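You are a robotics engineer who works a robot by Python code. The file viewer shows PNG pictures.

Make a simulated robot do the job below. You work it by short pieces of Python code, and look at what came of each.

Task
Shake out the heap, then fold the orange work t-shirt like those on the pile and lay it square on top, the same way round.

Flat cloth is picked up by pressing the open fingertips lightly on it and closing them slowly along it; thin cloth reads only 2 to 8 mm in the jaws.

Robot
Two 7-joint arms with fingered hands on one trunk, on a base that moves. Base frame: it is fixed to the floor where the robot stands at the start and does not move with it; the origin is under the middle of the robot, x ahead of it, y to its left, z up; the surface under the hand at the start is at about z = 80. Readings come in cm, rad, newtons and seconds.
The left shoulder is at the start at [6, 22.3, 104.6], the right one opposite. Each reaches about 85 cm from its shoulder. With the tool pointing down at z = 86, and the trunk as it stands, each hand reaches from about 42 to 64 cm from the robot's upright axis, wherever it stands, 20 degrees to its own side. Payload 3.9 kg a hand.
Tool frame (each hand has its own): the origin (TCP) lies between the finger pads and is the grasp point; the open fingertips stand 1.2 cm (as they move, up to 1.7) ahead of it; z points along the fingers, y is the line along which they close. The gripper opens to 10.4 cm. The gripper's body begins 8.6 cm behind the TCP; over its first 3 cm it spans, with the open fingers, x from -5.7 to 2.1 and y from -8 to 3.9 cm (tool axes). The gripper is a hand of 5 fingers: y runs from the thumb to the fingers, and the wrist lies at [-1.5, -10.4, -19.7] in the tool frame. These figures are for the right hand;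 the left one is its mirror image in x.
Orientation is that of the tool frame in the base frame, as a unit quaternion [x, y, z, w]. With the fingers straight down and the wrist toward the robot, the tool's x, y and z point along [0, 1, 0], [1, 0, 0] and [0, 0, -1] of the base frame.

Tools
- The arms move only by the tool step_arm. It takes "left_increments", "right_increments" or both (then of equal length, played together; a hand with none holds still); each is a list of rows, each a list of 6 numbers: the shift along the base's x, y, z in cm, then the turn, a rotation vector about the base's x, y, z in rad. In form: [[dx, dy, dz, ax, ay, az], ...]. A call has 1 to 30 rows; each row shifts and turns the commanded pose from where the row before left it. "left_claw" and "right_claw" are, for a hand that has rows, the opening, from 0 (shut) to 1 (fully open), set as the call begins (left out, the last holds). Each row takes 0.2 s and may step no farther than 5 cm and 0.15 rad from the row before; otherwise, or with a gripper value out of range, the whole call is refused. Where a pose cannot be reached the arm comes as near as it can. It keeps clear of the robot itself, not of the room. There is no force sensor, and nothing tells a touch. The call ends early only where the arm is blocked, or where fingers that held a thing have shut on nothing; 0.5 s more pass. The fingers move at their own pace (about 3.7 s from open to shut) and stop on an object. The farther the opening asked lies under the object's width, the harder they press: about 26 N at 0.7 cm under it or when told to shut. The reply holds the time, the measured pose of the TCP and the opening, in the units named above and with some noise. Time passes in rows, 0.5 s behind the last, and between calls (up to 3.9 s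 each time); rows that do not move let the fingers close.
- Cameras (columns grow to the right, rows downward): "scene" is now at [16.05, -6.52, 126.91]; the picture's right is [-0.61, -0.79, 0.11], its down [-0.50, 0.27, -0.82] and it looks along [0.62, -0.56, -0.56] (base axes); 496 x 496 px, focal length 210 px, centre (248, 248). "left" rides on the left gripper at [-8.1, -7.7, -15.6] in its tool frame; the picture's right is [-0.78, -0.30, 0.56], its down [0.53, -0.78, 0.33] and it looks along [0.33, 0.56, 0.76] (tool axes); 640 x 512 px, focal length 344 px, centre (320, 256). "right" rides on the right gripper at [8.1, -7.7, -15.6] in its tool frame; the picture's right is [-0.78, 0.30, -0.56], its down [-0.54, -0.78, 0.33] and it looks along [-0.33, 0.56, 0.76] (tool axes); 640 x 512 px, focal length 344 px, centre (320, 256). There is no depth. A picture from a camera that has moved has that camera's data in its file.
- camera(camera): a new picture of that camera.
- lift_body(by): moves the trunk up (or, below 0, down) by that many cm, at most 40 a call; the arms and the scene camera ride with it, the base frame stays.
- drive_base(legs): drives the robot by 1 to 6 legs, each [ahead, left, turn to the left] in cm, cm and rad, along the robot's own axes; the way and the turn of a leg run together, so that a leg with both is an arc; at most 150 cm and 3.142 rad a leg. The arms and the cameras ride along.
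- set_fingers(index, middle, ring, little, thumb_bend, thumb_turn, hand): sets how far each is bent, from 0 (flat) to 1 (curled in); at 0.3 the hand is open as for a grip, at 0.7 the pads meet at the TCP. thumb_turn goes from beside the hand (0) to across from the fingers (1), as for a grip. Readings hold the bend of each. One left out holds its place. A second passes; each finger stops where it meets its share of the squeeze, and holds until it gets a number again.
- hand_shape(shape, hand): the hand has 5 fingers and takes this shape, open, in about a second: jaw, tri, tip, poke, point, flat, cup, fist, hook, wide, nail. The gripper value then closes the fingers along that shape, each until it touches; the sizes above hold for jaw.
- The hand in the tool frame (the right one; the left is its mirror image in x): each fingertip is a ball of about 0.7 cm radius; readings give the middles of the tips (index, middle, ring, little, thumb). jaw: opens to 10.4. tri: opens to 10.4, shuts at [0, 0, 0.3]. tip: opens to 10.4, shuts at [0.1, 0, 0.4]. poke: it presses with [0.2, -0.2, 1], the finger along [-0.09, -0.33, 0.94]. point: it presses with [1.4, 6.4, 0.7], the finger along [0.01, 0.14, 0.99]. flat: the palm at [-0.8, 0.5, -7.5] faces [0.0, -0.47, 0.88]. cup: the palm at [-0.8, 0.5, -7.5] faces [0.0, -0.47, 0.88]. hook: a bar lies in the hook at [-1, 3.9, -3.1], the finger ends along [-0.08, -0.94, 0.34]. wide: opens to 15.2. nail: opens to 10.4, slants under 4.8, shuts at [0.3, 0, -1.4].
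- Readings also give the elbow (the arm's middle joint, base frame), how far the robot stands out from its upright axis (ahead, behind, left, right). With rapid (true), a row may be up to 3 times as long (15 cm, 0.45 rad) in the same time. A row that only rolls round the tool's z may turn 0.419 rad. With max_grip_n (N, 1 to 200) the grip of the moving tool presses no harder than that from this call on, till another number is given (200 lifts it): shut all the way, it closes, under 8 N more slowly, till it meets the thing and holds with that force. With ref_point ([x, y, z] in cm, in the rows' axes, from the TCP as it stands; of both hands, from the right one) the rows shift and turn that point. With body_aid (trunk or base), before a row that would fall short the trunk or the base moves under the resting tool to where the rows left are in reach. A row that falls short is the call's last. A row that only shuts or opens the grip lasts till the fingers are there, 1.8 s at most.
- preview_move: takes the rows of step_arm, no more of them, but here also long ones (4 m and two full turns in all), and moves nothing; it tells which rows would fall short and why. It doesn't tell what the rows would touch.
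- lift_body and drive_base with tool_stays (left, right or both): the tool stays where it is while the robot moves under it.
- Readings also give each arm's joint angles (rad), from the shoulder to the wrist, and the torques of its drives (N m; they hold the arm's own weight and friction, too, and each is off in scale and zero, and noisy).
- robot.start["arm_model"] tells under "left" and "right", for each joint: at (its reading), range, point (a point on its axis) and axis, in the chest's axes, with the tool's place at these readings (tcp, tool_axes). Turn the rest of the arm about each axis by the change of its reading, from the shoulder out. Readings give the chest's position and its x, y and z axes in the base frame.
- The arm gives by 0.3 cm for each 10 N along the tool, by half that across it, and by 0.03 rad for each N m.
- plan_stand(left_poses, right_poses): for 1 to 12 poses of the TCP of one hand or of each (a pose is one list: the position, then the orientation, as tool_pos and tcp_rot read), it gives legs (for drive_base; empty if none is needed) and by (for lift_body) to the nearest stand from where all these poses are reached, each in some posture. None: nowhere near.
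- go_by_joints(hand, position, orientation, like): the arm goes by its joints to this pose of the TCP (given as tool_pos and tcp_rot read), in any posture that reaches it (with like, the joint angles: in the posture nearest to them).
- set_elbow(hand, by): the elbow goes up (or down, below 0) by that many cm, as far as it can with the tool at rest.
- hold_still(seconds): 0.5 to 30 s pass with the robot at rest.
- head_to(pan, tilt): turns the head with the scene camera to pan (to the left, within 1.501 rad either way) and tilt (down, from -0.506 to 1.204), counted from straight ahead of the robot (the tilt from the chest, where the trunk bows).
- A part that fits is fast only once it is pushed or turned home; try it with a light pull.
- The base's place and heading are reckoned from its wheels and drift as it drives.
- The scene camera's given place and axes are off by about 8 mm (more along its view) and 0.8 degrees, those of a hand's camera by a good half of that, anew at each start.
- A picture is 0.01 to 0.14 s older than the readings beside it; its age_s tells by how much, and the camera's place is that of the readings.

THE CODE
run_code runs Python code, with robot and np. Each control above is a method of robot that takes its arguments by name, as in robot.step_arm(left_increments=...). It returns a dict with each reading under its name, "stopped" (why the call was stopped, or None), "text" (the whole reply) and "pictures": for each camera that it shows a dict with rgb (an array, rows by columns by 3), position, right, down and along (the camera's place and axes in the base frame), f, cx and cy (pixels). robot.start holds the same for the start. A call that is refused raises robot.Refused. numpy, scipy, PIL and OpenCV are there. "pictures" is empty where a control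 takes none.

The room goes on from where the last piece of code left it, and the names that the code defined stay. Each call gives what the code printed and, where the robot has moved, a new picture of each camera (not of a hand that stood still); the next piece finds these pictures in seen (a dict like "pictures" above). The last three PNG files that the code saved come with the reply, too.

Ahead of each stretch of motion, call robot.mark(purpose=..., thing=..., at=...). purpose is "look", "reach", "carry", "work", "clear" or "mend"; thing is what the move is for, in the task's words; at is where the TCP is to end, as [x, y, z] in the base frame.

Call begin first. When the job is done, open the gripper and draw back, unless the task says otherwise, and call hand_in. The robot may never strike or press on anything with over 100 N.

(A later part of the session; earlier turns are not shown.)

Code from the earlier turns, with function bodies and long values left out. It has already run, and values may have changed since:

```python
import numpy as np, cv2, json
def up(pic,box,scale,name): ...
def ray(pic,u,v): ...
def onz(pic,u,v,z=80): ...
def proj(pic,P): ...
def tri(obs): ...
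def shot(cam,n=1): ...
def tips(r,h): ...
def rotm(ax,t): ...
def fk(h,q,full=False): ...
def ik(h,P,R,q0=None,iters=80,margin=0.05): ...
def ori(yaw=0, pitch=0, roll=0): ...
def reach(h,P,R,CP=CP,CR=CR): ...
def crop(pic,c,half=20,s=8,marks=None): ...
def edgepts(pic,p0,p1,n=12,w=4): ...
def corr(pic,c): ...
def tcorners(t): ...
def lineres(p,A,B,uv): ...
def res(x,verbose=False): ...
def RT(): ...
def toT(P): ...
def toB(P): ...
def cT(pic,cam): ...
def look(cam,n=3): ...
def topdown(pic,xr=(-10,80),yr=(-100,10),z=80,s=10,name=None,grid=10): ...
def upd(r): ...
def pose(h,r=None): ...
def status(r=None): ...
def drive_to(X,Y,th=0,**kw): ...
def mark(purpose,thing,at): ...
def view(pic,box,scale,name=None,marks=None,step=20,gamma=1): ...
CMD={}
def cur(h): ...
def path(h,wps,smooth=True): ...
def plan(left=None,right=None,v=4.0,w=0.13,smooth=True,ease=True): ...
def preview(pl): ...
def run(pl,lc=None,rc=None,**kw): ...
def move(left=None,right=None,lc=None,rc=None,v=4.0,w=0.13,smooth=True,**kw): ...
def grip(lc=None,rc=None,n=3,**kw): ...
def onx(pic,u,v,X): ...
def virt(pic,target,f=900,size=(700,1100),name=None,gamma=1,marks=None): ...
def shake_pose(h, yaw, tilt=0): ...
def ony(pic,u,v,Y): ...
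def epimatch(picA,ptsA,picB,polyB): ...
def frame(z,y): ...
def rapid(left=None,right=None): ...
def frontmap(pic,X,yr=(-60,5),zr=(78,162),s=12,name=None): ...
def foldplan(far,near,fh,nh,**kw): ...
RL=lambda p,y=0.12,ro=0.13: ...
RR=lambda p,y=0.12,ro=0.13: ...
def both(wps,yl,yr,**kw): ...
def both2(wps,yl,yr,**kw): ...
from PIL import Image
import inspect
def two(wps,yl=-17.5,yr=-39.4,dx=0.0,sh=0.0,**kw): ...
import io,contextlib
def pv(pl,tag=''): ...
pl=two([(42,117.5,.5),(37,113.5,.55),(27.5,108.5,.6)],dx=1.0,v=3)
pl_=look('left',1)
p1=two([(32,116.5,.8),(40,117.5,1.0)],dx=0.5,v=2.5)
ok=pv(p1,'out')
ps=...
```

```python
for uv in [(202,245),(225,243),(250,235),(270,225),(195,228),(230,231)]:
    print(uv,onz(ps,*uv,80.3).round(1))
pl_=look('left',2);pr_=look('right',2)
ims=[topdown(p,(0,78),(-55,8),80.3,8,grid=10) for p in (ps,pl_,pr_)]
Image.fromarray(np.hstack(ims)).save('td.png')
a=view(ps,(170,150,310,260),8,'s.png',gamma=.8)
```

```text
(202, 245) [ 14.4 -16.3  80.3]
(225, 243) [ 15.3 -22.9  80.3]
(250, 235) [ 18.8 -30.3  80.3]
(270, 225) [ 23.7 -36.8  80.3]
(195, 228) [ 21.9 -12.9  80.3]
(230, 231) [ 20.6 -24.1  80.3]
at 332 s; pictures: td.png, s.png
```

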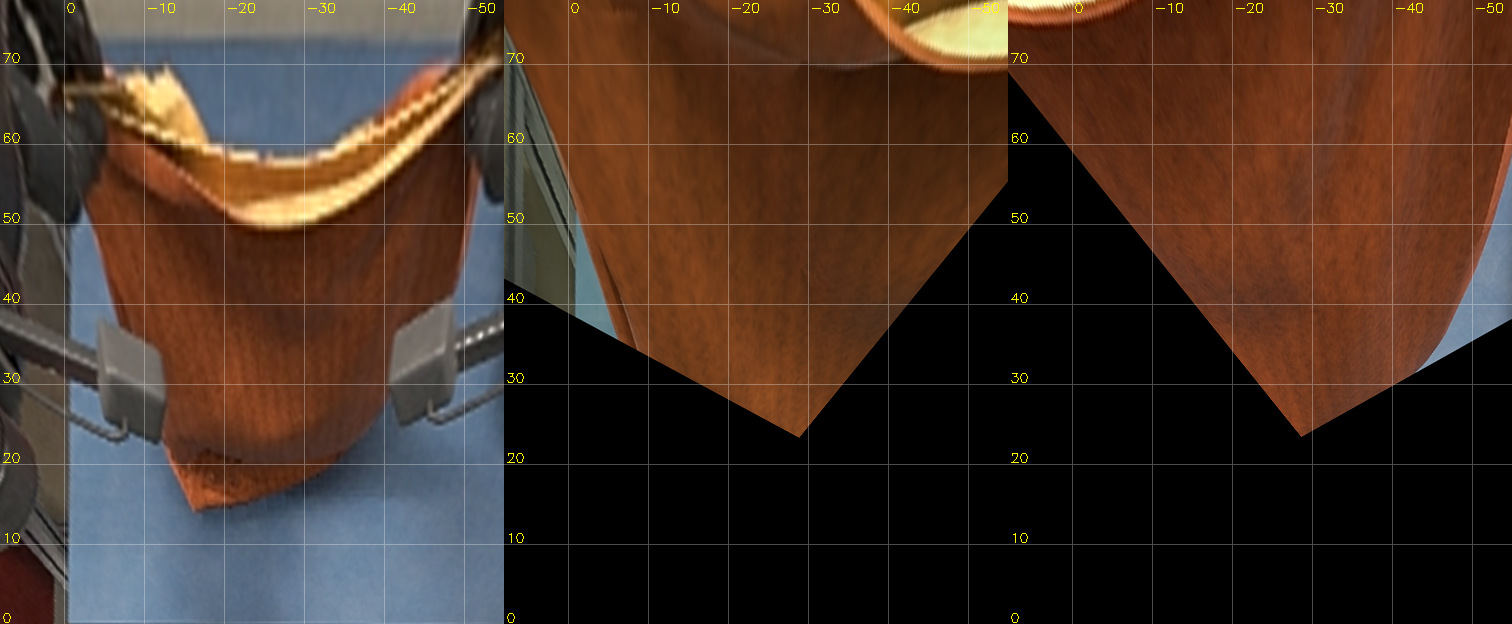

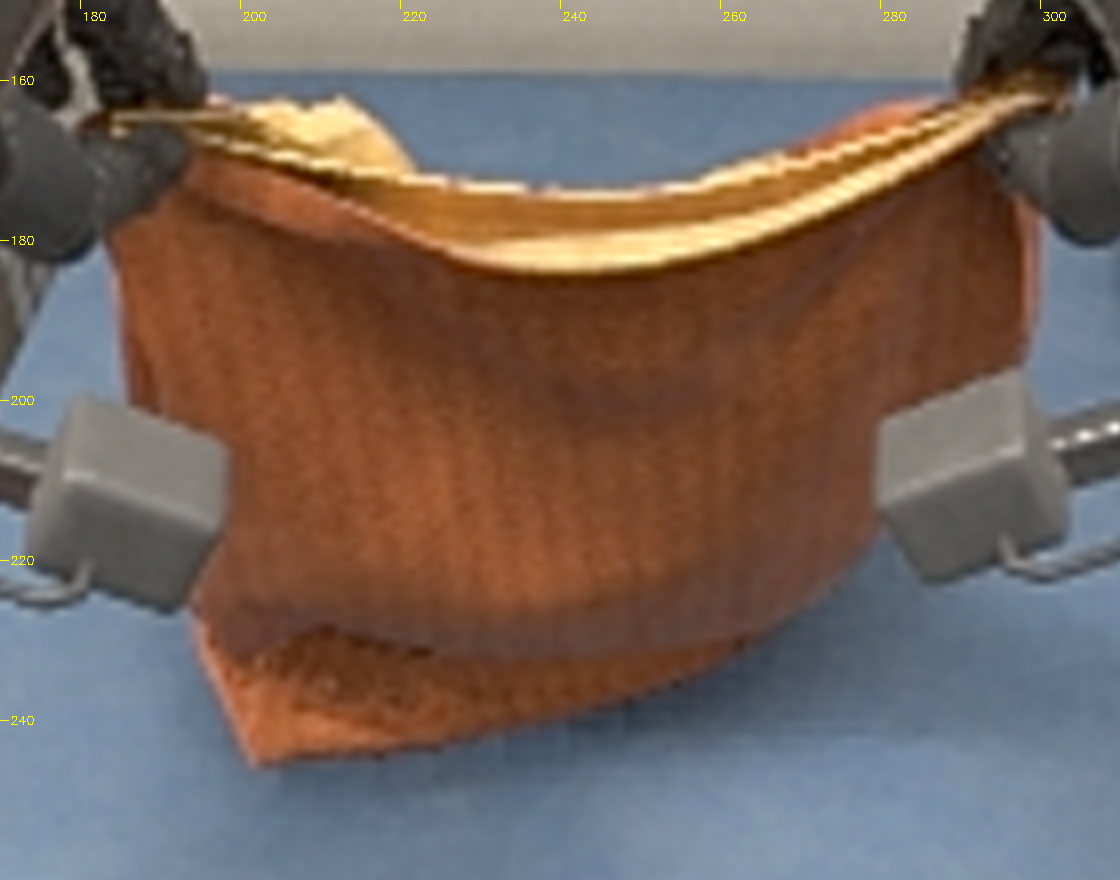

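```python
import time
def simchain(traj,par,T,x0=None,dt=2.5e-4,N=17,L=34.5,rec=None):
    # traj: (B,K,2) hand positions at 0.01 s ; par dict arrays (B,)
    B=traj.shape[0];ds=L/N;g=981.
    EI=par['EI'][:,None]*g;My=par['My'][:,None]*g;mu=par['mu'][:,None];lean=par['lean'][:,None];cd=par['cd'][:,None];cl=par['cl'][:,None]
    if x0 is None:
        s=np.arange(N+1)*ds
        x=traj[:,0,0][:,None]-s*np.sin(lean);z=traj[:,0,1][:,None]-s*np.cos(lean);Mh=np.zeros((B,N-1))
    else: x,z,Mh=[a.copy() for a in x0]
    vx=np.zeros_like(x);vz=np.zeros_like(x);m=np.full(N+1,ds);m[-1]=ds/2
    ks=0.18*ds/dt**2;kh=My/0.15;thp=None;out=[]
    for it in range(int(T/dt)):
        t=it*dt/0.01;k=min(int(t),traj.shape[1]-2);f=min(t-k,1);hp=traj[:,k]*(1-f)+traj[:,k+1]*f
        vx[:,0]=(hp[:,0]-x[:,0])/dt;vz[:,0]=(hp[:,1]-z[:,0])/dt;x[:,0]=hp[:,0];z[:,0]=hp[:,1]
        dx=np.diff(x,axis=1);dz=np.diff(z,axis=1);l=np.hypot(dx,dz);tx=dx/l;tz=dz/l
        Tn=ks*(l-ds)+0.1*ds/dt*(np.diff(vx,axis=1)*tx+np.diff(vz,axis=1)*tz)
        th=np.arctan2(tx[:,:-1]*tz[:,1:]-tz[:,:-1]*tx[:,1:],tx[:,:-1]*tx[:,1:]+tz[:,:-1]*tz[:,1:])
        d=0*th if thp is None else th-thp;thp=th
        Mh=np.clip(Mh+kh*d,-My,My);M=EI*th/ds+Mh+0.004*(EI/ds+kh)*d/dt
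        Mp=np.pad(M,((0,0),(1,1)));Q=(Mp[:,1:]-Mp[:,:-1])/l  # force on far node along n=(-tz,tx)
        fx=-Tn*tx-Q*tz;fz=-Tn*tz+Q*tx
        Fx=np.zeros_like(x);Fz=np.zeros_like(x);Fx[:,1:]+=fx;Fx[:,:-1]-=fx;Fz[:,1:]+=fz;Fz[:,:-1]-=fz
        sp=np.hypot(vx,vz)
        ax=Fx/m-g*np.tan(lean)*np.clip(z/4,0,1)*np.clip(z[:,:1]/22-.3,0,1)-(cl+cd*sp)*vx;az=Fz/m-g-(cl+cd*sp)*vz
        vx+=ax*dt;vz+=az*dt
        pen=z+vz*dt<0;jn=np.where(pen,-z/dt-vz,0);vz+=jn;vx-=np.sign(vx)*np.minimum(abs(vx),mu*jn)
        x[:,1:]+=vx[:,1:]*dt;z[:,1:]+=vz[:,1:]*dt
        if rec and it%int(rec/dt)==0: out.append((x.copy(),z.copy()))
    return (x,z,Mh),out
def handtraj(P,tau=0.09,T=None):
    P=np.array(P,float);t=np.arange(0,T or (len(P)-1)*.2+1.2,.01)
    y=np.stack([np.interp(t,np.arange(len(P))*.2,P[:,i]) for i in (0,1)],1)
    for _ in range(2):
        o=y.copy()
        for i in range(1,len(t)): o[i]=o[i-1]+(y[i]-o[i-1])*(0.01/(tau+0.01))
        y=o
    return y
def resamp(W,v):
    from scipy.interpolate import PchipInterpolator as PC
    W=np.array(W,float);s=np.r_[0,np.cumsum(np.linalg.norm(np.diff(W,axis=0),axis=1))];n=int(np.ceil(s[-1]/v))
    return PC(s,W)(np.linspace(0,s[-1],n+1))
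A=resamp([(31,41.6),(42,37.2),(37,33.2),(27.7,28.1)],3)
B1=resamp([(27.7,28.1),(32,36.2),(40,37.2)],2.1);B2=resamp([(40,37.2),(38,34.4),(30,32.7),(22,31.2),(13,25.2)],2.5)
tA=handtraj(A);tB=handtraj(np.vstack([B1,[B1[-1]]*4,B2]))
rng=np.random.default_rng(0);B=300
par=dict(EI=np.exp(rng.uniform(np.log(3),np.log(80),B)),My=np.exp(rng.uniform(np.log(.5),np.log(25),B)),mu=rng.uniform(.15,.8,B),lean=rng.uniform(.1,.28,B),cd=rng.uniform(0.003,.02,B),cl=rng.uniform(.2,2,B))
t0=time.time()
sA,_=simchain(np.repeat(tA[None],B,0),par,len(tA)*.01,dt=4e-4);print(time.time()-t0)
sB,_=simchain(np.repeat(tB[None],B,0),par,len(tB)*.01,x0=sA,dt=4e-4);print(time.time()-t0)
err=np.sqrt((sA[0][:,-1]-22.9)**2+(sA[0].max(1)-30.5)**2+(sB[0][:,-1]-14.4)**2+(sB[0].max(1)-21.5)**2)
err=np.nan_to_num(err,nan=99);o=np.argsort(err)
for i in o[:20]: print(round(err[i],1),{k:round(v[i],2) for k,v in par.items()},sA[0][i,-1].round(1),sA[0][i].max().round(1),sB[0][i,-1].round(1),sB[0][i].max().round(1))
```

```text
3.429159641265869
10.253884553909302
6.9 {'EI': np.float64(15.88), 'My': np.float64(12.89), 'mu': np.float64(0.3), 'lean': np.float64(0.28), 'cd': np.float64(0.01), 'cl': np.float64(0.87)} 25.4 27.7 19.9 19.9
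7.7 {'EI': np.float64(4.73), 'My': np.float64(1.17), 'mu': np.float64(0.31), 'lean': np.float64(0.27), 'cd': np.float64(0.01), 'cl': np.float64(0.25)} 26.0 27.7 20.8 20.8
7.7 {'EI': np.float64(4.38), 'My': np.float64(12.56), 'mu': np.float64(0.73), 'lean': np.float64(0.22), 'cd': np.float64(0.01), 'cl': np.float64(0.46)} 27.7 27.7 19.2 19.2
7.9 {'EI': np.float64(16.15), 'My': np.float64(13.22), 'mu': np.float64(0.62), 'lean': np.float64(0.27), 'cd': np.float64(0.01), 'cl': np.float64(0.4)} 24.4 27.7 21.6 21.6
8.2 {'EI': np.float64(30.25), 'My': np.float64(2.01), 'mu': np.float64(0.17), 'lean': np.float64(0.26), 'cd': np.float64(0.01), 'cl': np.float64(0.46)} 28.1 28.1 20.0 20.0
8.2 {'EI': np.float64(4.07), 'My': np.float64(0.91), 'mu': np.float64(0.27), 'lean': np.float64(0.26), 'cd': np.float64(0.0), 'cl': np.float64(0.8)} 27.0 27.7 20.9 20.9
8.3 {'EI': np.float64(6.4), 'My': np.float64(1.9), 'mu': np.float64(0.34), 'lean': np.float64(0.27), 'cd': np.float64(0.02), 'cl': np.float64(0.62)} 26.6 27.7 21.2 21.2
8.5 {'EI': np.float64(5.55), 'My': np.float64(15.34), 'mu': np.float64(0.55), 'lean': np.float64(0.2), 'cd': np.float64(0.01), 'cl': np.float64(0.51)} 28.5 28.5 20.3 20.3
8.5 {'EI': np.float64(36.11), 'My': np.float64(0.59), 'mu': np.float64(0.37), 'lean': np.float64(0.26), 'cd': np.float64(0.01), 'cl': np.float64(0.33)} 26.5 27.7 21.6 21.6
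8.7 {'EI': np.float64(17.6), 'My': np.float64(24.11), 'mu': np.float64(0.28), 'lean': np.float64(0.25), 'cd': np.float64(0.0), 'cl': np.float64(1.02)} 26.1 27.7 22.0 22.0
8.8 {'EI': np.float64(15.32), 'My': np.float64(5.53), 'mu': np.float64(0.23), 'lean': np.float64(0.24), 'cd': np.float64(0.02), 'cl': np.float64(0.35)} 27.3 27.7 21.5 21.5
8.9 {'EI': np.float64(4.24), 'My': np.float64(0.76), 'mu': np.float64(0.42), 'lean': np.float64(0.27), 'cd': np.float64(0.01), 'cl': np.float64(0.91)} 27.0 27.7 21.8 21.8
8.9 {'EI': np.float64(11.4), 'My': np.float64(3.99), 'mu': np.float64(0.17), 'lean': np.float64(0.22), 'cd': np.float64(0.0), 'cl': np.float64(0.41)} 27.3 27.7 21.6 21.6
8.9 {'EI': np.float64(27.08), 'My': np.float64(2.01), 'mu': np.float64(0.31), 'lean': np.float64(0.25), 'cd': np.float64(0.02), 'cl': np.float64(0.25)} 26.9 27.7 21.9 21.9
9.0 {'EI': np.float64(9.29), 'My': np.float64(3.95), 'mu': np.float64(0.23), 'lean': np.float64(0.23), 'cd': np.float64(0.0), 'cl': np.float64(0.4)} 26.9 27.7 21.9 21.9
9.0 {'EI': np.float64(20.04), 'My': np.float64(5.07), 'mu': np.float64(0.34), 'lean': np.float64(0.27), 'cd': np.float64(0.01), 'cl': np.float64(0.78)} 26.9 27.7 21.9 21.9
9.0 {'EI': np.float64(12.06), 'My': np.float64(9.59), 'mu': np.float64(0.49), 'lean': np.float64(0.25), 'cd': np.float64(0.01), 'cl': np.float64(0.63)} 26.5 27.7 22.1 22.1
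9.0 {'EI': np.float64(14.93), 'My': np.float64(1.07), 'mu': np.float64(0.27), 'lean': np.float64(0.26), 'cd': np.float64(0.02), 'cl': np.float64(0.83)} 28.0 28.0 21.4 21.4
9.1 {'EI': np.float64(35.0), 'My': np.float64(1.48), 'mu': np.float64(0.25), 'lean': np.float64(0.25), 'cd': np.float64(0.0), 'cl': np.float64(0.76)} 27.4 27.7 21.7 21.7
9.1 {'EI': np.float64(43.37), 'My': np.float64(8.44), 'mu': np.float64(0.18), 'lean': np.float64(0.28), 'cd': np.float64(0.01), 'cl': np.float64(1.8)} 27.9 27.9 21.5 21.5
at 332 s; pictures: none, as the robot has not moved
```

```python
def simchain(traj,par,T,x0=None,dt=4e-4,N=17,L=34.5,rec=None):
    B=traj.shape[0];ds=L/N;g=981.
    EI=par['EI'][:,None]*g;My=par['My'][:,None]*g;mu=par['mu'][:,None];lean=par['lean'][:,None];cd=par['cd'][:,None];cl=par['cl'][:,None]
    wv=np.exp(-((np.arange(1,N)*ds-(L-7.5))/3.)**2);th0=-par['curl'][:,None]*wv/wv.sum()
    if x0 is None:
        s=np.arange(N+1)*ds
        x=traj[:,0,0][:,None]-s*np.sin(lean);z=traj[:,0,1][:,None]-s*np.cos(lean);Mh=np.zeros((B,N-1))
    else: x,z,Mh=[a.copy() for a in x0]
    vx=np.zeros_like(x);vz=np.zeros_like(x);m=np.full(N+1,ds);m[-1]=ds/2
    ks=0.18*ds/dt**2;kh=My/0.15;thp=None;out=[];Tmax=np.zeros(B)
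    for it in range(int(T/dt)):
        t=it*dt/0.01;k=min(int(t),traj.shape[1]-2);f=min(t-k,1);hp=traj[:,k]*(1-f)+traj[:,k+1]*f
        vx[:,0]=(hp[:,0]-x[:,0])/dt if it else 0;vz[:,0]=(hp[:,1]-z[:,0])/dt if it else 0;x[:,0]=hp[:,0];z[:,0]=hp[:,1]
        dx=np.diff(x,axis=1);dz=np.diff(z,axis=1);l=np.hypot(dx,dz);tx=dx/l;tz=dz/l
        Tn=ks*(l-ds)+0.1*ds/dt*(np.diff(vx,axis=1)*tx+np.diff(vz,axis=1)*tz)
        if it*dt>.15:Tmax=np.maximum(Tmax,Tn[:,0]/g/L)
        th=np.arctan2(tx[:,:-1]*tz[:,1:]-tz[:,:-1]*tx[:,1:],tx[:,:-1]*tx[:,1:]+tz[:,:-1]*tz[:,1:])
        d=0*th if thp is None else th-thp;thp=th
        Mh=np.clip(Mh+kh*d,-My,My);M=EI*(th-th0)/ds+Mh+0.002*(EI/ds+kh)*d/dt
        Mp=np.pad(M,((0,0),(1,1)));Q=(Mp[:,1:]-Mp[:,:-1])/l
        fx=-Tn*tx-Q*tz;fz=-Tn*tz+Q*tx
        Fx=np.zeros_like(x);Fz=np.zeros_like(x);Fx[:,1:]+=fx;Fx[:,:-1]-=fx;Fz[:,1:]+=fz;Fz[:,:-1]-=fz
        sp=np.hypot(vx,vz)
        ax=Fx/m-g*np.tan(lean)*np.clip(z/4,0,1)*np.clip(z[:,:1]/22-.3,0,1)-(cl+cd*sp)*vx;az=Fz/m-g-(cl+cd*sp)*vz
        vx+=ax*dt;vz+=az*dt
        pen=z+vz*dt<0;jn=np.where(pen,-z/dt-vz,0);vz+=jn;vx-=np.sign(vx)*np.minimum(abs(vx),mu*jn)
        x[:,1:]+=vx[:,1:]*dt;z[:,1:]+=vz[:,1:]*dt
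        if rec and it%int(rec/dt)==0: out.append((x.copy(),z.copy()))
    simchain.Tmax=Tmax
    return (x,z,Mh),out
B=900
par=dict(EI=np.exp(rng.uniform(np.log(5),np.log(120),B)),My=np.exp(rng.uniform(np.log(.5),np.log(25),B)),mu=rng.uniform(.15,.8,B),lean=rng.uniform(0,.25,B),cd=rng.uniform(0.003,.02,B),cl=rng.uniform(.2,2,B),curl=rng.uniform(0,2.2,B))
tA2=handtraj(np.vstack([[A[0]]*5,A]))
sA,_=simchain(np.repeat(tA2[None],B,0),par,len(tA2)*.01)
sB,_=simchain(np.repeat(tB[None],B,0),par,len(tB)*.01,x0=sA)
def bend(s): return np.where(s[1]<8,s[0],-99).max(1)
err=np.sqrt((sA[0][:,-1]-22.9)**2+(bend(sA)-30.5)**2+(sB[0][:,-1]-14.4)**2+(bend(sB)-21.5)**2)
err=np.nan_to_num(err,nan=99);o=np.argsort(err)
for i in o[:16]: print(round(err[i],1),{k:float(round(v[i],2)) for k,v in par.items()},sA[0][i,-1].round(1),bend(sA)[i].round(1),sB[0][i,-1].round(1),bend(sB)[i].round(1))
```

```text
2.7 {'EI': 35.37, 'My': 4.27, 'mu': 0.29, 'lean': 0.03, 'cd': 0.01, 'cl': 0.5, 'curl': 1.27} 22.8 30.2 12.0 20.3
2.7 {'EI': 34.2, 'My': 1.53, 'mu': 0.3, 'lean': 0.05, 'cd': 0.0, 'cl': 0.57, 'curl': 2.01} 22.9 30.3 12.2 20.0
2.8 {'EI': 77.44, 'My': 8.72, 'mu': 0.4, 'lean': 0.04, 'cd': 0.0, 'cl': 1.18, 'curl': 2.18} 22.8 30.2 12.1 20.0
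2.8 {'EI': 97.87, 'My': 1.42, 'mu': 0.38, 'lean': 0.03, 'cd': 0.02, 'cl': 0.46, 'curl': 2.05} 22.1 29.7 12.3 20.1
3.0 {'EI': 27.42, 'My': 2.31, 'mu': 0.37, 'lean': 0.11, 'cd': 0.01, 'cl': 0.35, 'curl': 1.58} 25.3 32.1 13.8 21.0
3.1 {'EI': 19.61, 'My': 1.05, 'mu': 0.24, 'lean': 0.03, 'cd': 0.01, 'cl': 0.33, 'curl': 2.01} 22.0 29.4 12.1 20.0
3.3 {'EI': 45.33, 'My': 1.97, 'mu': 0.31, 'lean': 0.06, 'cd': 0.01, 'cl': 0.62, 'curl': 1.58} 22.3 29.7 11.8 19.8
3.3 {'EI': 31.98, 'My': 1.52, 'mu': 0.38, 'lean': 0.07, 'cd': 0.01, 'cl': 0.68, 'curl': 1.84} 25.2 32.3 13.2 20.8
3.3 {'EI': 24.56, 'My': 8.97, 'mu': 0.31, 'lean': 0.07, 'cd': 0.01, 'cl': 1.27, 'curl': 2.1} 24.2 31.4 12.0 19.8
3.4 {'EI': 19.83, 'My': 4.54, 'mu': 0.21, 'lean': 0.05, 'cd': 0.02, 'cl': 0.23, 'curl': 1.89} 21.8 29.2 11.9 19.9
3.4 {'EI': 114.37, 'My': 20.65, 'mu': 0.44, 'lean': 0.11, 'cd': 0.02, 'cl': 1.59, 'curl': 1.95} 21.6 29.4 11.6 20.5
3.4 {'EI': 91.26, 'My': 1.5, 'mu': 0.37, 'lean': 0.05, 'cd': 0.02, 'cl': 1.95, 'curl': 2.02} 23.1 30.5 11.6 19.5
3.4 {'EI': 61.0, 'My': 19.09, 'mu': 0.36, 'lean': 0.03, 'cd': 0.01, 'cl': 0.86, 'curl': 2.11} 20.9 28.8 12.4 20.5
3.6 {'EI': 69.46, 'My': 1.55, 'mu': 0.41, 'lean': 0.11, 'cd': 0.02, 'cl': 1.46, 'curl': 1.46} 23.9 31.2 11.5 19.7
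3.7 {'EI': 62.99, 'My': 1.84, 'mu': 0.47, 'lean': 0.07, 'cd': 0.02, 'cl': 0.88, 'curl': 2.08} 24.6 31.7 11.9 19.7
3.8 {'EI': 78.79, 'My': 2.92, 'mu': 0.71, 'lean': 0.22, 'cd': 0.0, 'cl': 1.62, 'curl': 1.92} 25.8 32.5 15.6 22.3
at 332 s; pictures: none, as the robot has not moved
```

```python
top=o[:12]
def mkfling(q):
    x0,z0,x1,z1,zm,xa,za,xb,zb,xc,zc=q
    P=[(x0,z0)]*4+[((x0+x1)/2,zm),(x1,z1),(xa,za),(xb,zb),(xc,zc)]
    tail=resamp([(xc,zc),(max(xc-6,2),9),(-2.7,1.0)],4)[1:]
    return np.vstack([P,tail])
def rq():
    while 1:
        x0=rng.uniform(7,16);z0=rng.uniform(33,40);x1=min(x0+rng.uniform(20,29),39);z1=rng.uniform(33,42);zm=(z0+z1)/2+rng.uniform(-2,1)
        xa=x1+rng.uniform(-14,2);za=z1+rng.uniform(-12,2);xb=xa+rng.uniform(-14,0);zb=za+rng.uniform(-13,0);xc=xb+rng.uniform(-12,0);zc=zb+rng.uniform(-12,0)
        q=np.array([x0,z0,x1,z1,zm,xa,za,xb,zb,xc,zc])
        if okq(q): return q
def okq(q):
    P=mkfling(q) if q[10]>11 and q[9]>5 else None
    return P is not None and np.linalg.norm(np.diff(P,axis=0),axis=1).max()<14.6 and P[:,0].max()<39.5 and q[0]>=7 and 33<=q[1]<=41 and q[3]<=42
def evalq(Q,ids=top,taus=(.06,.12)):
    T=3.6;tr=np.array([handtraj(mkfling(q),tau,T) for q in Q for tau in taus])
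    tr=np.repeat(tr,len(ids),0);p={k:np.tile(v[ids],len(Q)*len(taus)) for k,v in par.items()}
    s,_=simchain(tr,p,T,dt=5e-4)
    tip=(s[0][:,-1]-s[0][:,0]).reshape(len(Q),-1)
    return np.nan_to_num(tip),simchain.Tmax.reshape(len(Q),-1)
t0=time.time()
Q=[rq() for _ in range(110)]
tip,Tm=evalq(Q,top[:8]);sc=(tip>32).mean(1);print(time.time()-t0)
for i in np.argsort(-sc-tip.mean(1)/100)[:12]: print(sc[i].round(2),tip[i].mean().round(1),np.median(Tm[i]).round(2),Q[i].round(0))
```

```text
17.12039279937744
1.0 34.4 1.55 [11. 37. 36. 39. 37. 32. 35. 25. 26. 23. 14.]
0.88 33.2 1.8 [15. 36. 39. 41. 36. 37. 35. 32. 32. 27. 20.]
0.88 32.9 1.59 [11. 39. 37. 41. 40. 31. 33. 28. 22. 19. 17.]
0.81 33.7 1.81 [15. 39. 39. 42. 41. 36. 34. 24. 30. 22. 19.]
0.75 32.7 1.67 [11. 40. 39. 36. 37. 35. 36. 33. 24. 23. 20.]
0.69 32.1 2.11 [ 8. 35. 36. 41. 37. 34. 40. 34. 32. 27. 22.]
0.69 31.1 1.87 [12. 34. 35. 35. 35. 28. 33. 22. 24. 17. 13.]
0.62 32.1 3.12 [ 7. 33. 30. 35. 34. 27. 33. 20. 30. 20. 20.]
0.62 30.3 1.42 [11. 36. 38. 34. 33. 33. 31. 27. 25. 20. 17.]
0.56 32.3 1.45 [16. 38. 36. 40. 38. 30. 32. 21. 27. 18. 20.]
0.56 29.8 1.59 [12. 38. 32. 41. 38. 29. 33. 27. 24. 16. 18.]
0.5 31.8 2.77 [13. 34. 39. 40. 35. 30. 34. 27. 28. 20. 22.]
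at 332 s; pictures: none, as the robot has not moved
```

```python
q0=Q[int(np.argsort(-sc-tip.mean(1)/100)[0])];print(q0.round(1))
Q2=[q0]
while len(Q2)<36:
    q=q0+rng.normal(0,1.3,11)
    if okq(q):Q2.append(q)
tip,Tm=evalq(Q2,o[:24],taus=(.05,.09,.13));sc=(tip>32).mean(1)
oo=np.argsort(-sc+np.median(Tm,1)/10)
for i in oo[:8]: print(i,sc[i].round(2),tip[i].mean().round(1),np.median(Tm[i]).round(2),Q2[i].round(1))
print('q0',sc[0])
qb=Q2[oo[0]]
tr=handtraj(mkfling(qb),.09,3.6);ids=o[:4]
s,out=simchain(np.repeat(tr[None],4,0),{k:v[ids] for k,v in par.items()},3.6,rec=.1)
im=np.full((2*300,2*560,3),255,np.uint8)
for b in range(4):
    for j,(x,z) in enumerate(out[5:]):
        pts=np.stack([(x[b]+15)*6.5+(b%2)*560,290-z[b]*6.5+(b//2)*300],1).astype(np.int32)
        cv2.polylines(im,[pts],False,(int(255*min(j/16,1)),0,int(255-255*min(j/16,1))),1,cv2.LINE_AA)
Image.fromarray(im).save('sim.png')
```

```text
[11.2 36.8 36.2 38.9 37.3 31.5 35.2 25.2 25.7 22.9 13.9]
29 0.96 33.8 1.64 [12.4 38.6 37.3 39.7 36.9 30.5 37.3 24.7 25.4 23.9 15.1]
32 0.96 33.9 1.69 [10.3 37.  37.6 39.  38.4 29.6 37.3 25.4 27.4 24.  13.7]
8 0.93 33.5 1.48 [12.  38.5 38.6 39.9 38.  30.7 34.8 22.4 24.4 22.5 13.7]
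2 0.94 33.7 1.64 [12.5 35.4 37.7 39.1 37.  29.3 37.3 24.2 24.  21.8 14.7]
14 0.9 33.2 1.56 [12.2 37.9 36.4 37.7 37.8 31.3 36.4 24.3 26.3 21.3 14.8]
34 0.89 33.0 1.59 [10.6 35.5 37.4 40.9 36.7 32.5 36.5 26.7 25.3 22.  13.5]
5 0.88 32.8 1.58 [11.6 37.4 37.3 38.  37.9 31.  36.3 25.6 24.1 23.9 11.8]
18 0.88 32.8 1.62 [11.2 35.6 36.1 40.2 38.2 30.2 37.  24.  24.2 22.9 15.1]
q0 0.8194444444444444
at 332 s; pictures: sim.png
```

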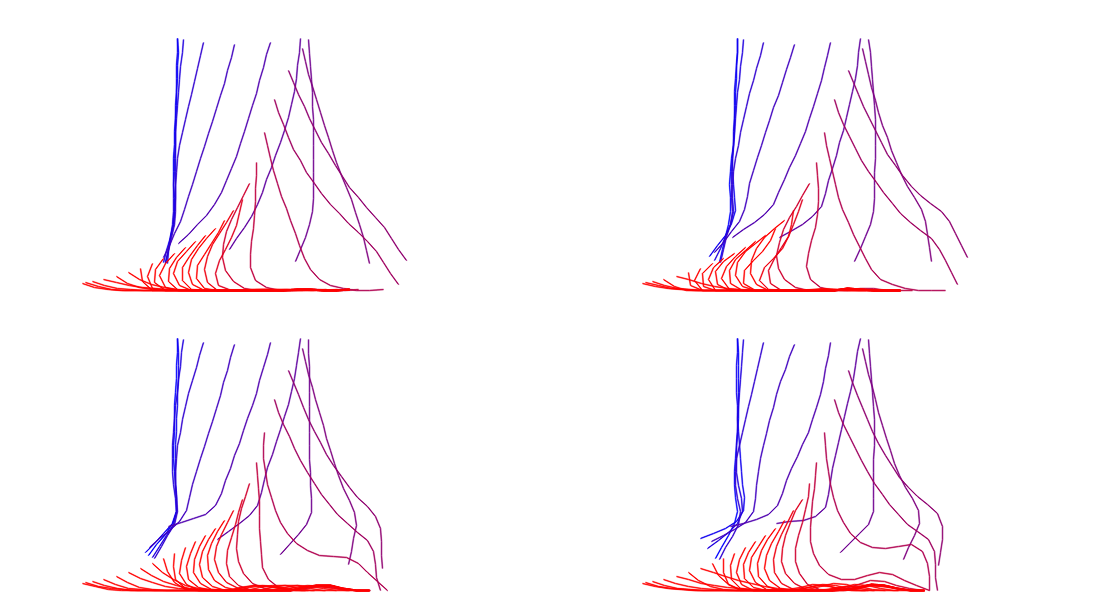

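```python
FL=[(11,117.8),(24.5,118.1),(38,119.6),(30,117.1),(24.5,105.8),(21.5,94.5)]
okk=pv(two([(x,z,1.0) for x,z in FL],dx=1.0,v=4.5,smooth=False),'fling path')
if okk:
    mark('mend','orange t-shirt: swing its fold end out and lay it down chest up',[21.5,-28.5,94.5])
    run(two([(11,117.8,1.0)],dx=1.0,v=3))
    d=np.diff(np.array(FL),axis=0);rows=[[0,0,0]]*2+[[a,0,b] for a,b in d]
    r=rapid(left=rows,right=rows);status()
    ps=look('scene',3);a=view(ps,(120,90,400,350),4,'s.png')
```

```text
fling path OK
left [ 21.42 -17.54  94.54] yaw,pitch,roll [-0.15  1.   -0.07] open 0.0 q [1.197, 0.7, -1.122, 1.864, -0.321, -0.827, 1.436] elbow [-17.  13.  92.]
right [ 22.4  -39.39  94.59] yaw,pitch,roll [0.15 1.   0.07] open 0.0 q [1.386, 0.721, -1.356, 1.822, -0.335, -0.864, 1.625] elbow [-16. -71.  96.]
t 337.2 base [-45.6 -28.5] 0.003 trunk [-17.1, 22.1] out [70.0, 42.0, 50.0, 50.0] stopped None
at 337 s; pictures: scene, right, left, s.png
```

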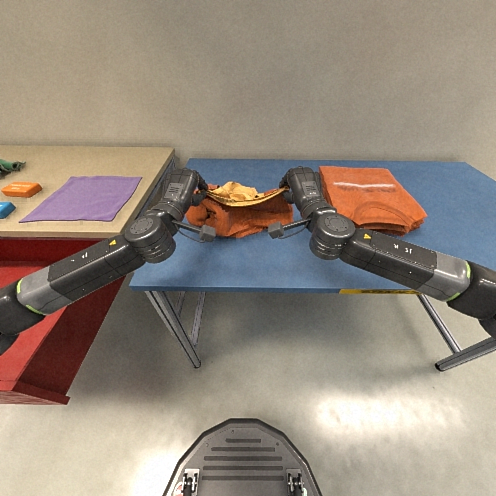

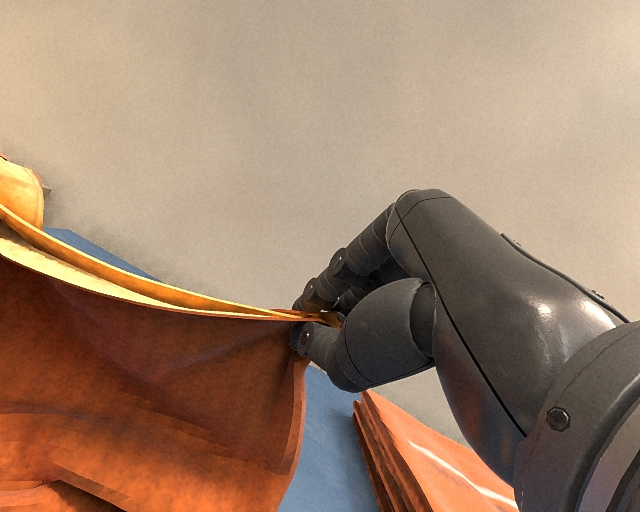

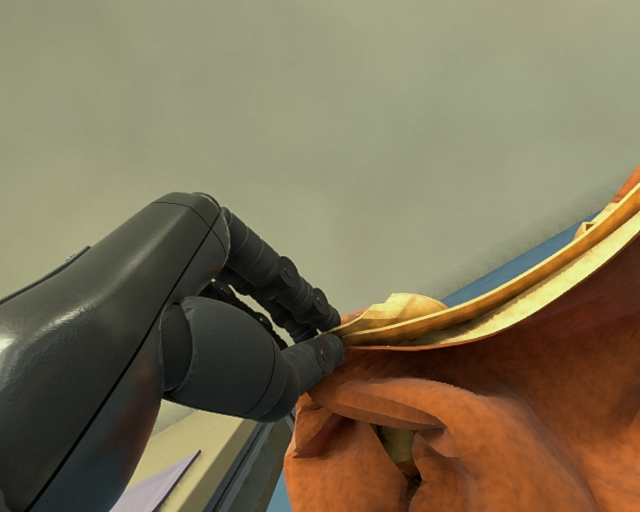

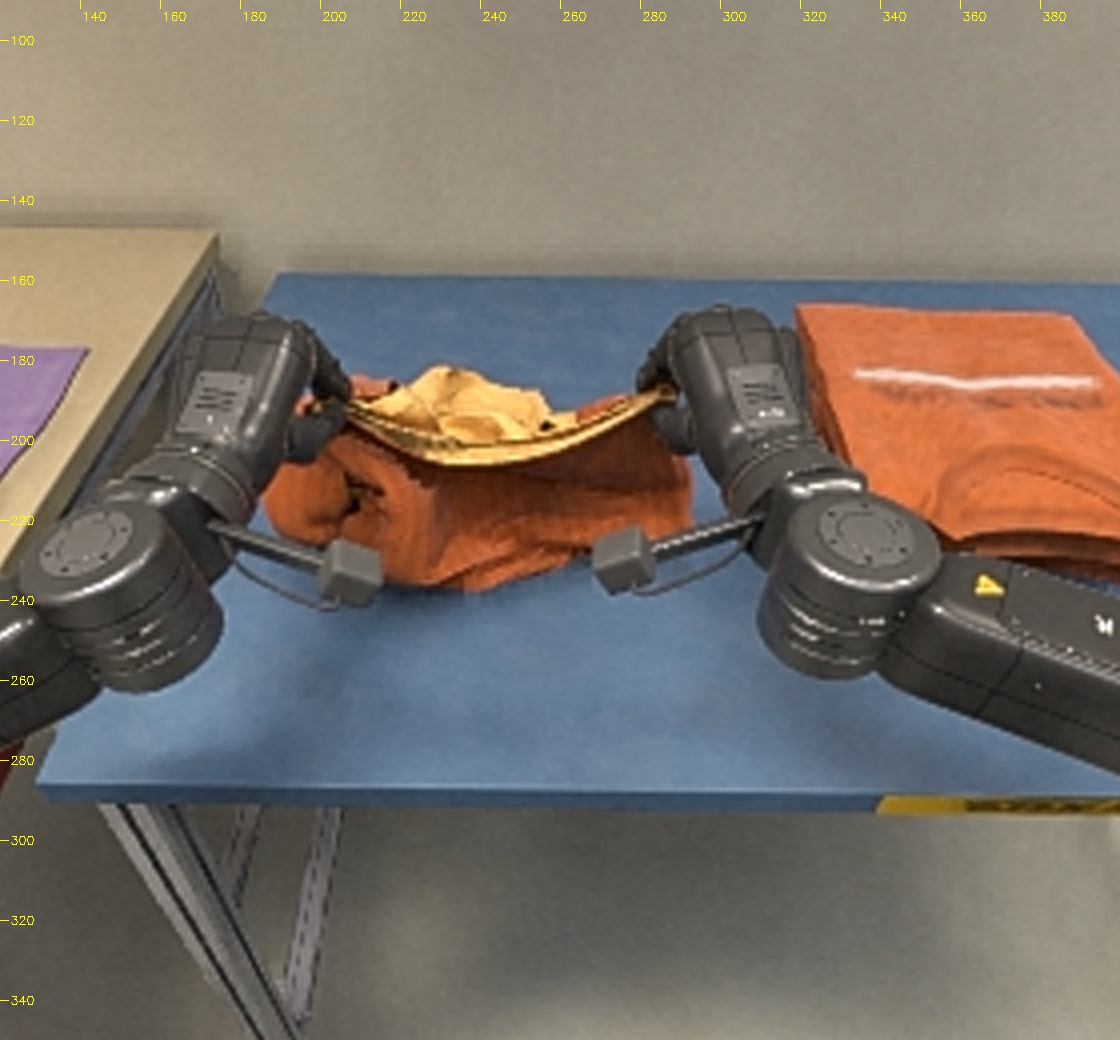

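```python
pl=two([(12,95,1.0),(4,91,1.0),(-1,85,1.0)],dx=1.3,v=2.5)
if pv(pl):
    mark('mend','orange t-shirt: draw it out flat, chest up',[-1,-28.5,85])
    run(pl);status()
    ps=look('scene',3);a=view(ps,(130,160,370,380),5,'s.png')
```

```text
OK
left [ -1.   -17.46  85.06] yaw,pitch,roll [-0.15  1.   -0.07] open 0.0 q [0.693, 0.909, -1.288, 2.447, -0.883, -1.197, 1.555] elbow [-29.  18.  86.]
right [  0.27 -39.4   84.9 ] yaw,pitch,roll [0.15 1.   0.07] open 0.0 q [0.974, 0.908, -1.562, 2.407, -0.853, -1.316, 1.676] elbow [-24. -75.  90.]
t 340.2 base [-45.6 -28.5] 0.003 trunk [-17.1, 22.1] out [48.0, 42.0, 54.0, 53.0] stopped None
at 341 s; pictures: scene, right, left, s.png
```

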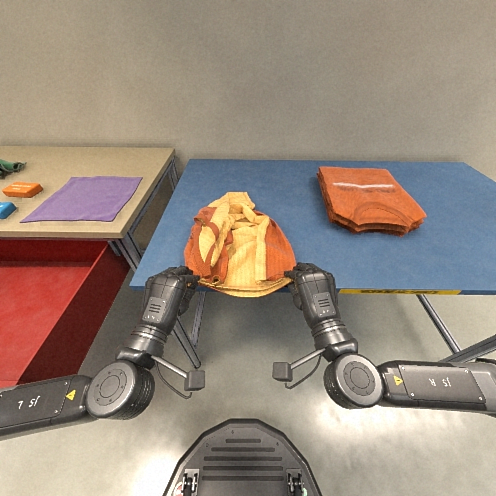

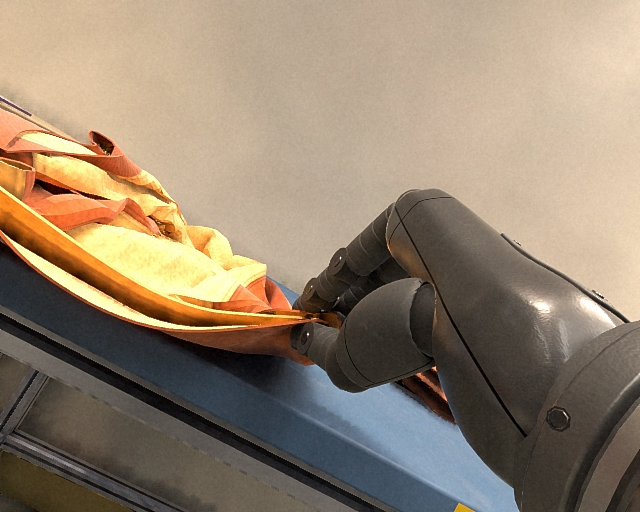

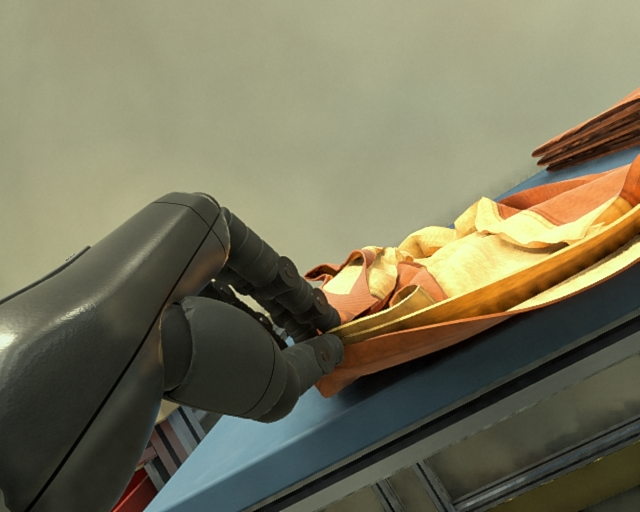

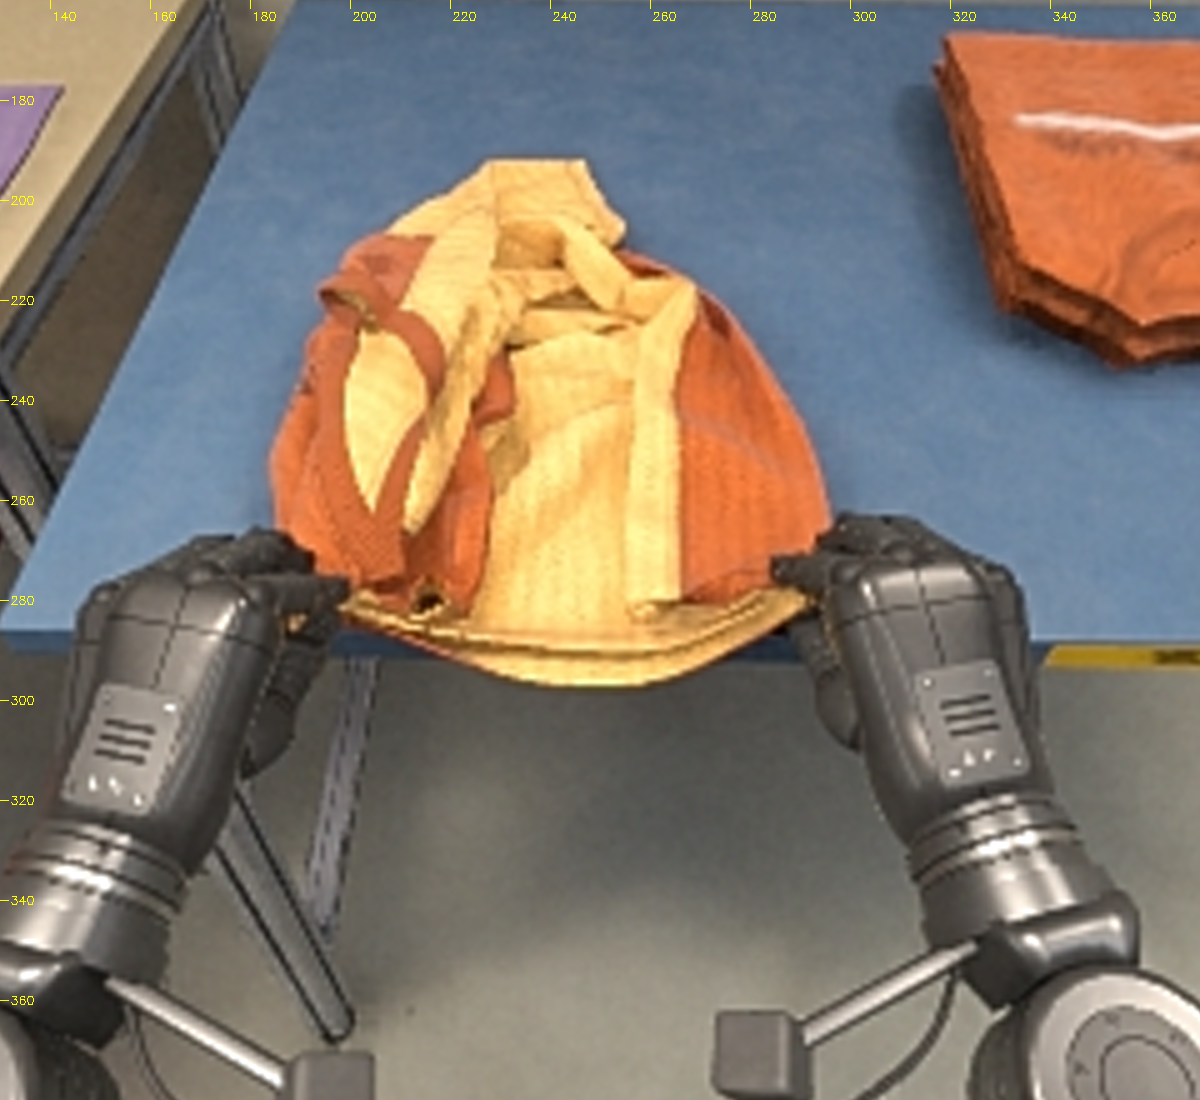

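```python
ps=look('scene',8)
topdown(ps,(-8,55),(-52,-2),82,18,'td.png');
a=view(ps,(175,180,305,305),9,'s.png',gamma=1.1)
pr_=look('right',3);a=view(pr_,(0,90,330,380),3.6,'r.png',gamma=1.3)
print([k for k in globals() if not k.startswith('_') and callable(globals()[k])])
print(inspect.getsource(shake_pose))
```

```text
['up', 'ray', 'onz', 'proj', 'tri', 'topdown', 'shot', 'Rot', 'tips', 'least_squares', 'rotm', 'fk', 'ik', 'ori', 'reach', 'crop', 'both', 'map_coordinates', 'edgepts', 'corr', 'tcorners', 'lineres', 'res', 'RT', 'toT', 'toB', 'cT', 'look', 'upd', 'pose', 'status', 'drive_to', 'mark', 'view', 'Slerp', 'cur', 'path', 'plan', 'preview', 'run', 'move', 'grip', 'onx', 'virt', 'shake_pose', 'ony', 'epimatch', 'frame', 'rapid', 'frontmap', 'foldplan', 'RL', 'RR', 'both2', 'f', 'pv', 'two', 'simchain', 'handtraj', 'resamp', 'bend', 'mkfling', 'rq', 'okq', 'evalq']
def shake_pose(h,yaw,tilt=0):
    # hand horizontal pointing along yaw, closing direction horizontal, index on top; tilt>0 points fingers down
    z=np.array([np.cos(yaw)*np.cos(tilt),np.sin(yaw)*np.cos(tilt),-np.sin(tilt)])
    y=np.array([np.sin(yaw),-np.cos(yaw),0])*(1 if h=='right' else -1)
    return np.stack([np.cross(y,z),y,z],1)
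at 341 s; pictures: td.png, s.png, r.png
```

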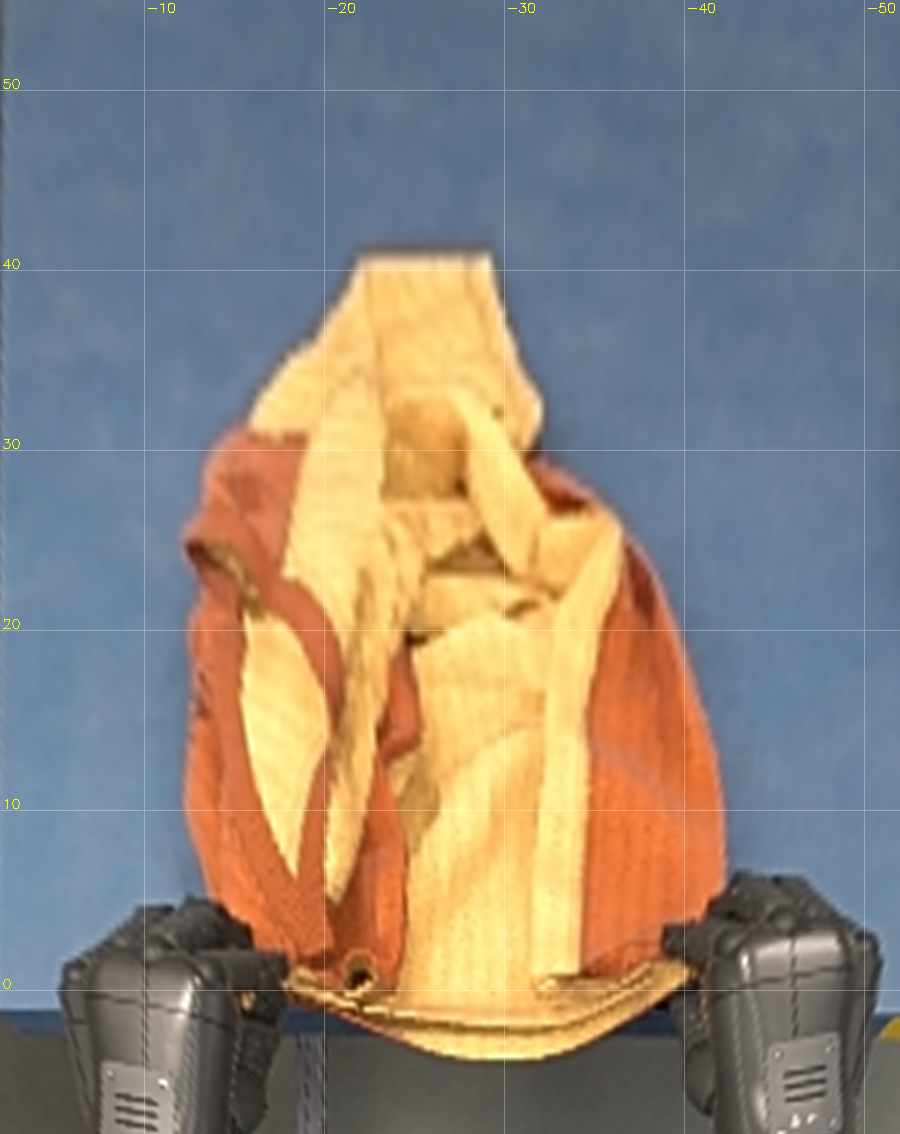

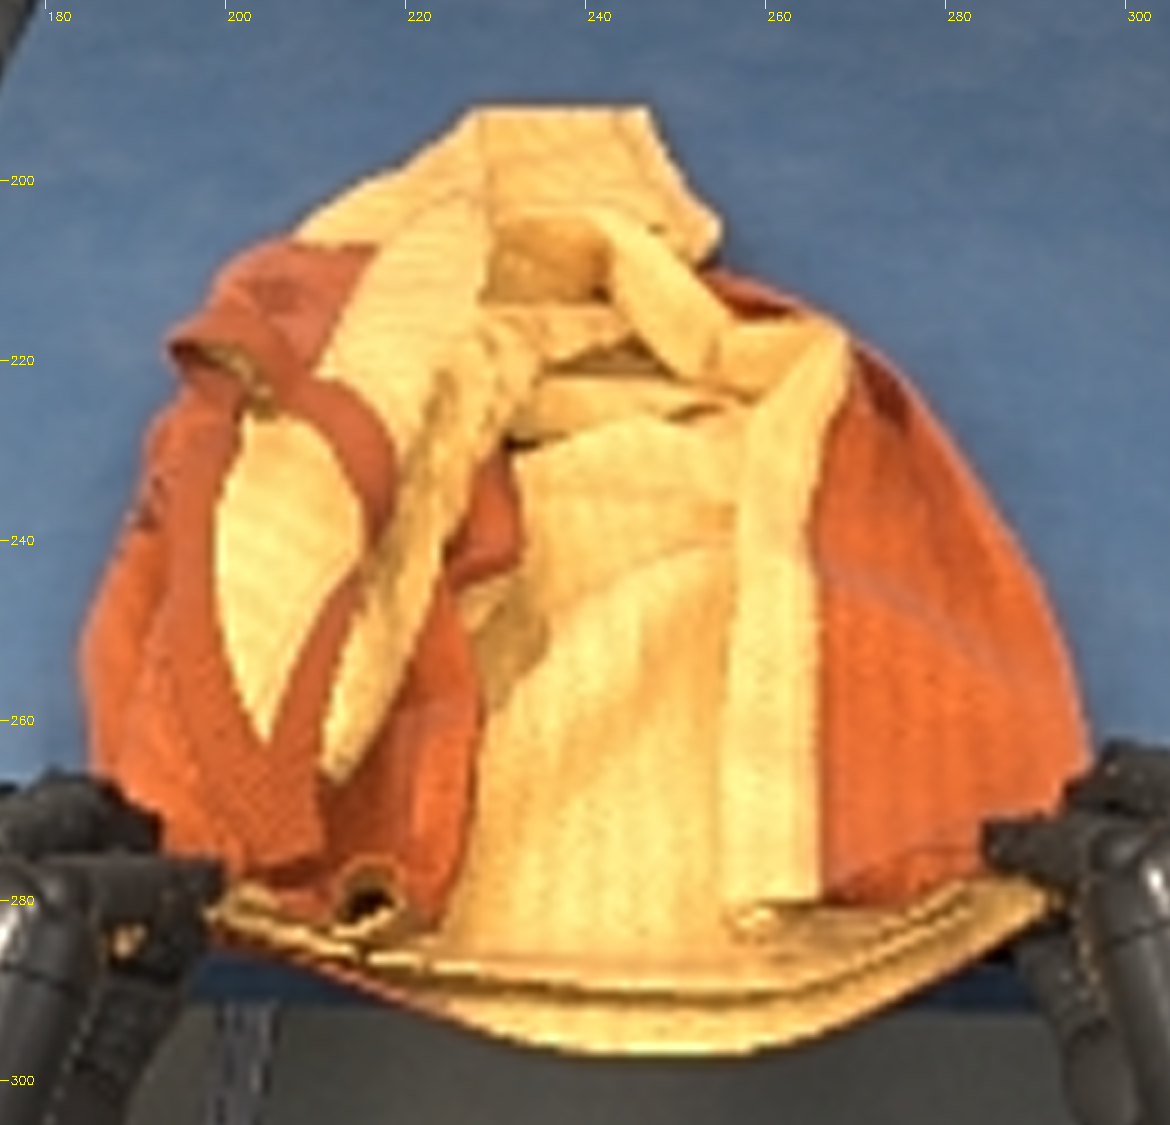

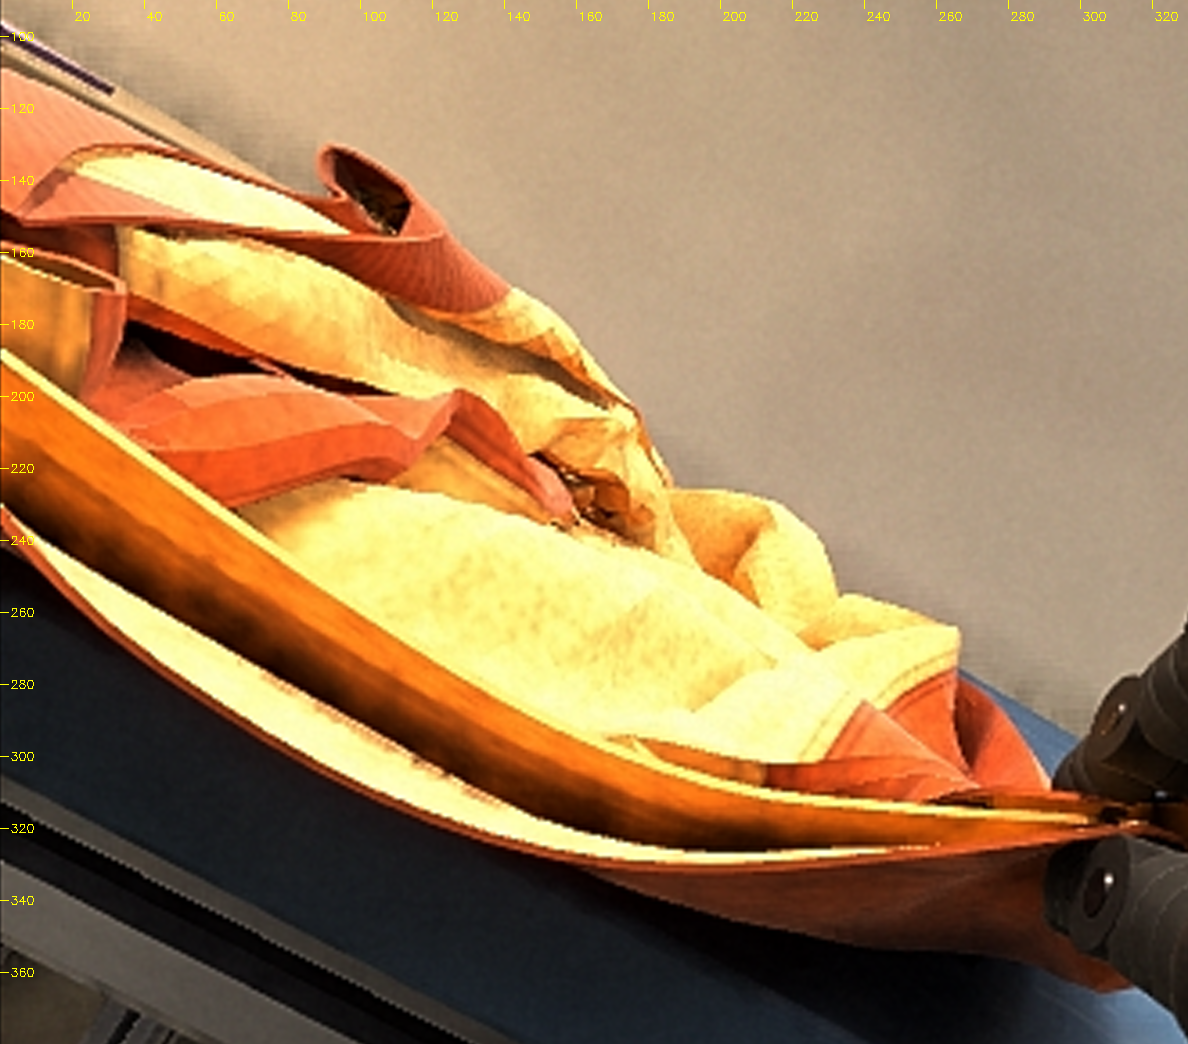

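```python
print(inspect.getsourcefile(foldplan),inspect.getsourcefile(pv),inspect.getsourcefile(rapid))
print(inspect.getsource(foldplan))
import linecache
fn=inspect.getsourcefile(foldplan)
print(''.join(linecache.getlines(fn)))
```

```text
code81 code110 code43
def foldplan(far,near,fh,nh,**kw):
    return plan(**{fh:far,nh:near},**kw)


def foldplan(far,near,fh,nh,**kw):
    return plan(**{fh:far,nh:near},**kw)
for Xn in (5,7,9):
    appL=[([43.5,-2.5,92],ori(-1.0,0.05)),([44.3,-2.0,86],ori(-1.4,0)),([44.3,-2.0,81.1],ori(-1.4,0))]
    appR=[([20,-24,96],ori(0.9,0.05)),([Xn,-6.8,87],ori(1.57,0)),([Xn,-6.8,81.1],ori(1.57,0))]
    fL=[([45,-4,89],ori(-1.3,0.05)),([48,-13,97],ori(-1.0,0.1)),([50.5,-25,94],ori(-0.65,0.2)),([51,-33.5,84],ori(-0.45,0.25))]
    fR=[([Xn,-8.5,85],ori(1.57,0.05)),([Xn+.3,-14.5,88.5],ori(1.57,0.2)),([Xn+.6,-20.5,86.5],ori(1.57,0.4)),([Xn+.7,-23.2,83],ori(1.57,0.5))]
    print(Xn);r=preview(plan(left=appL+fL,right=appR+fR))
at 341 s; pictures: none, as the robot has not moved
```

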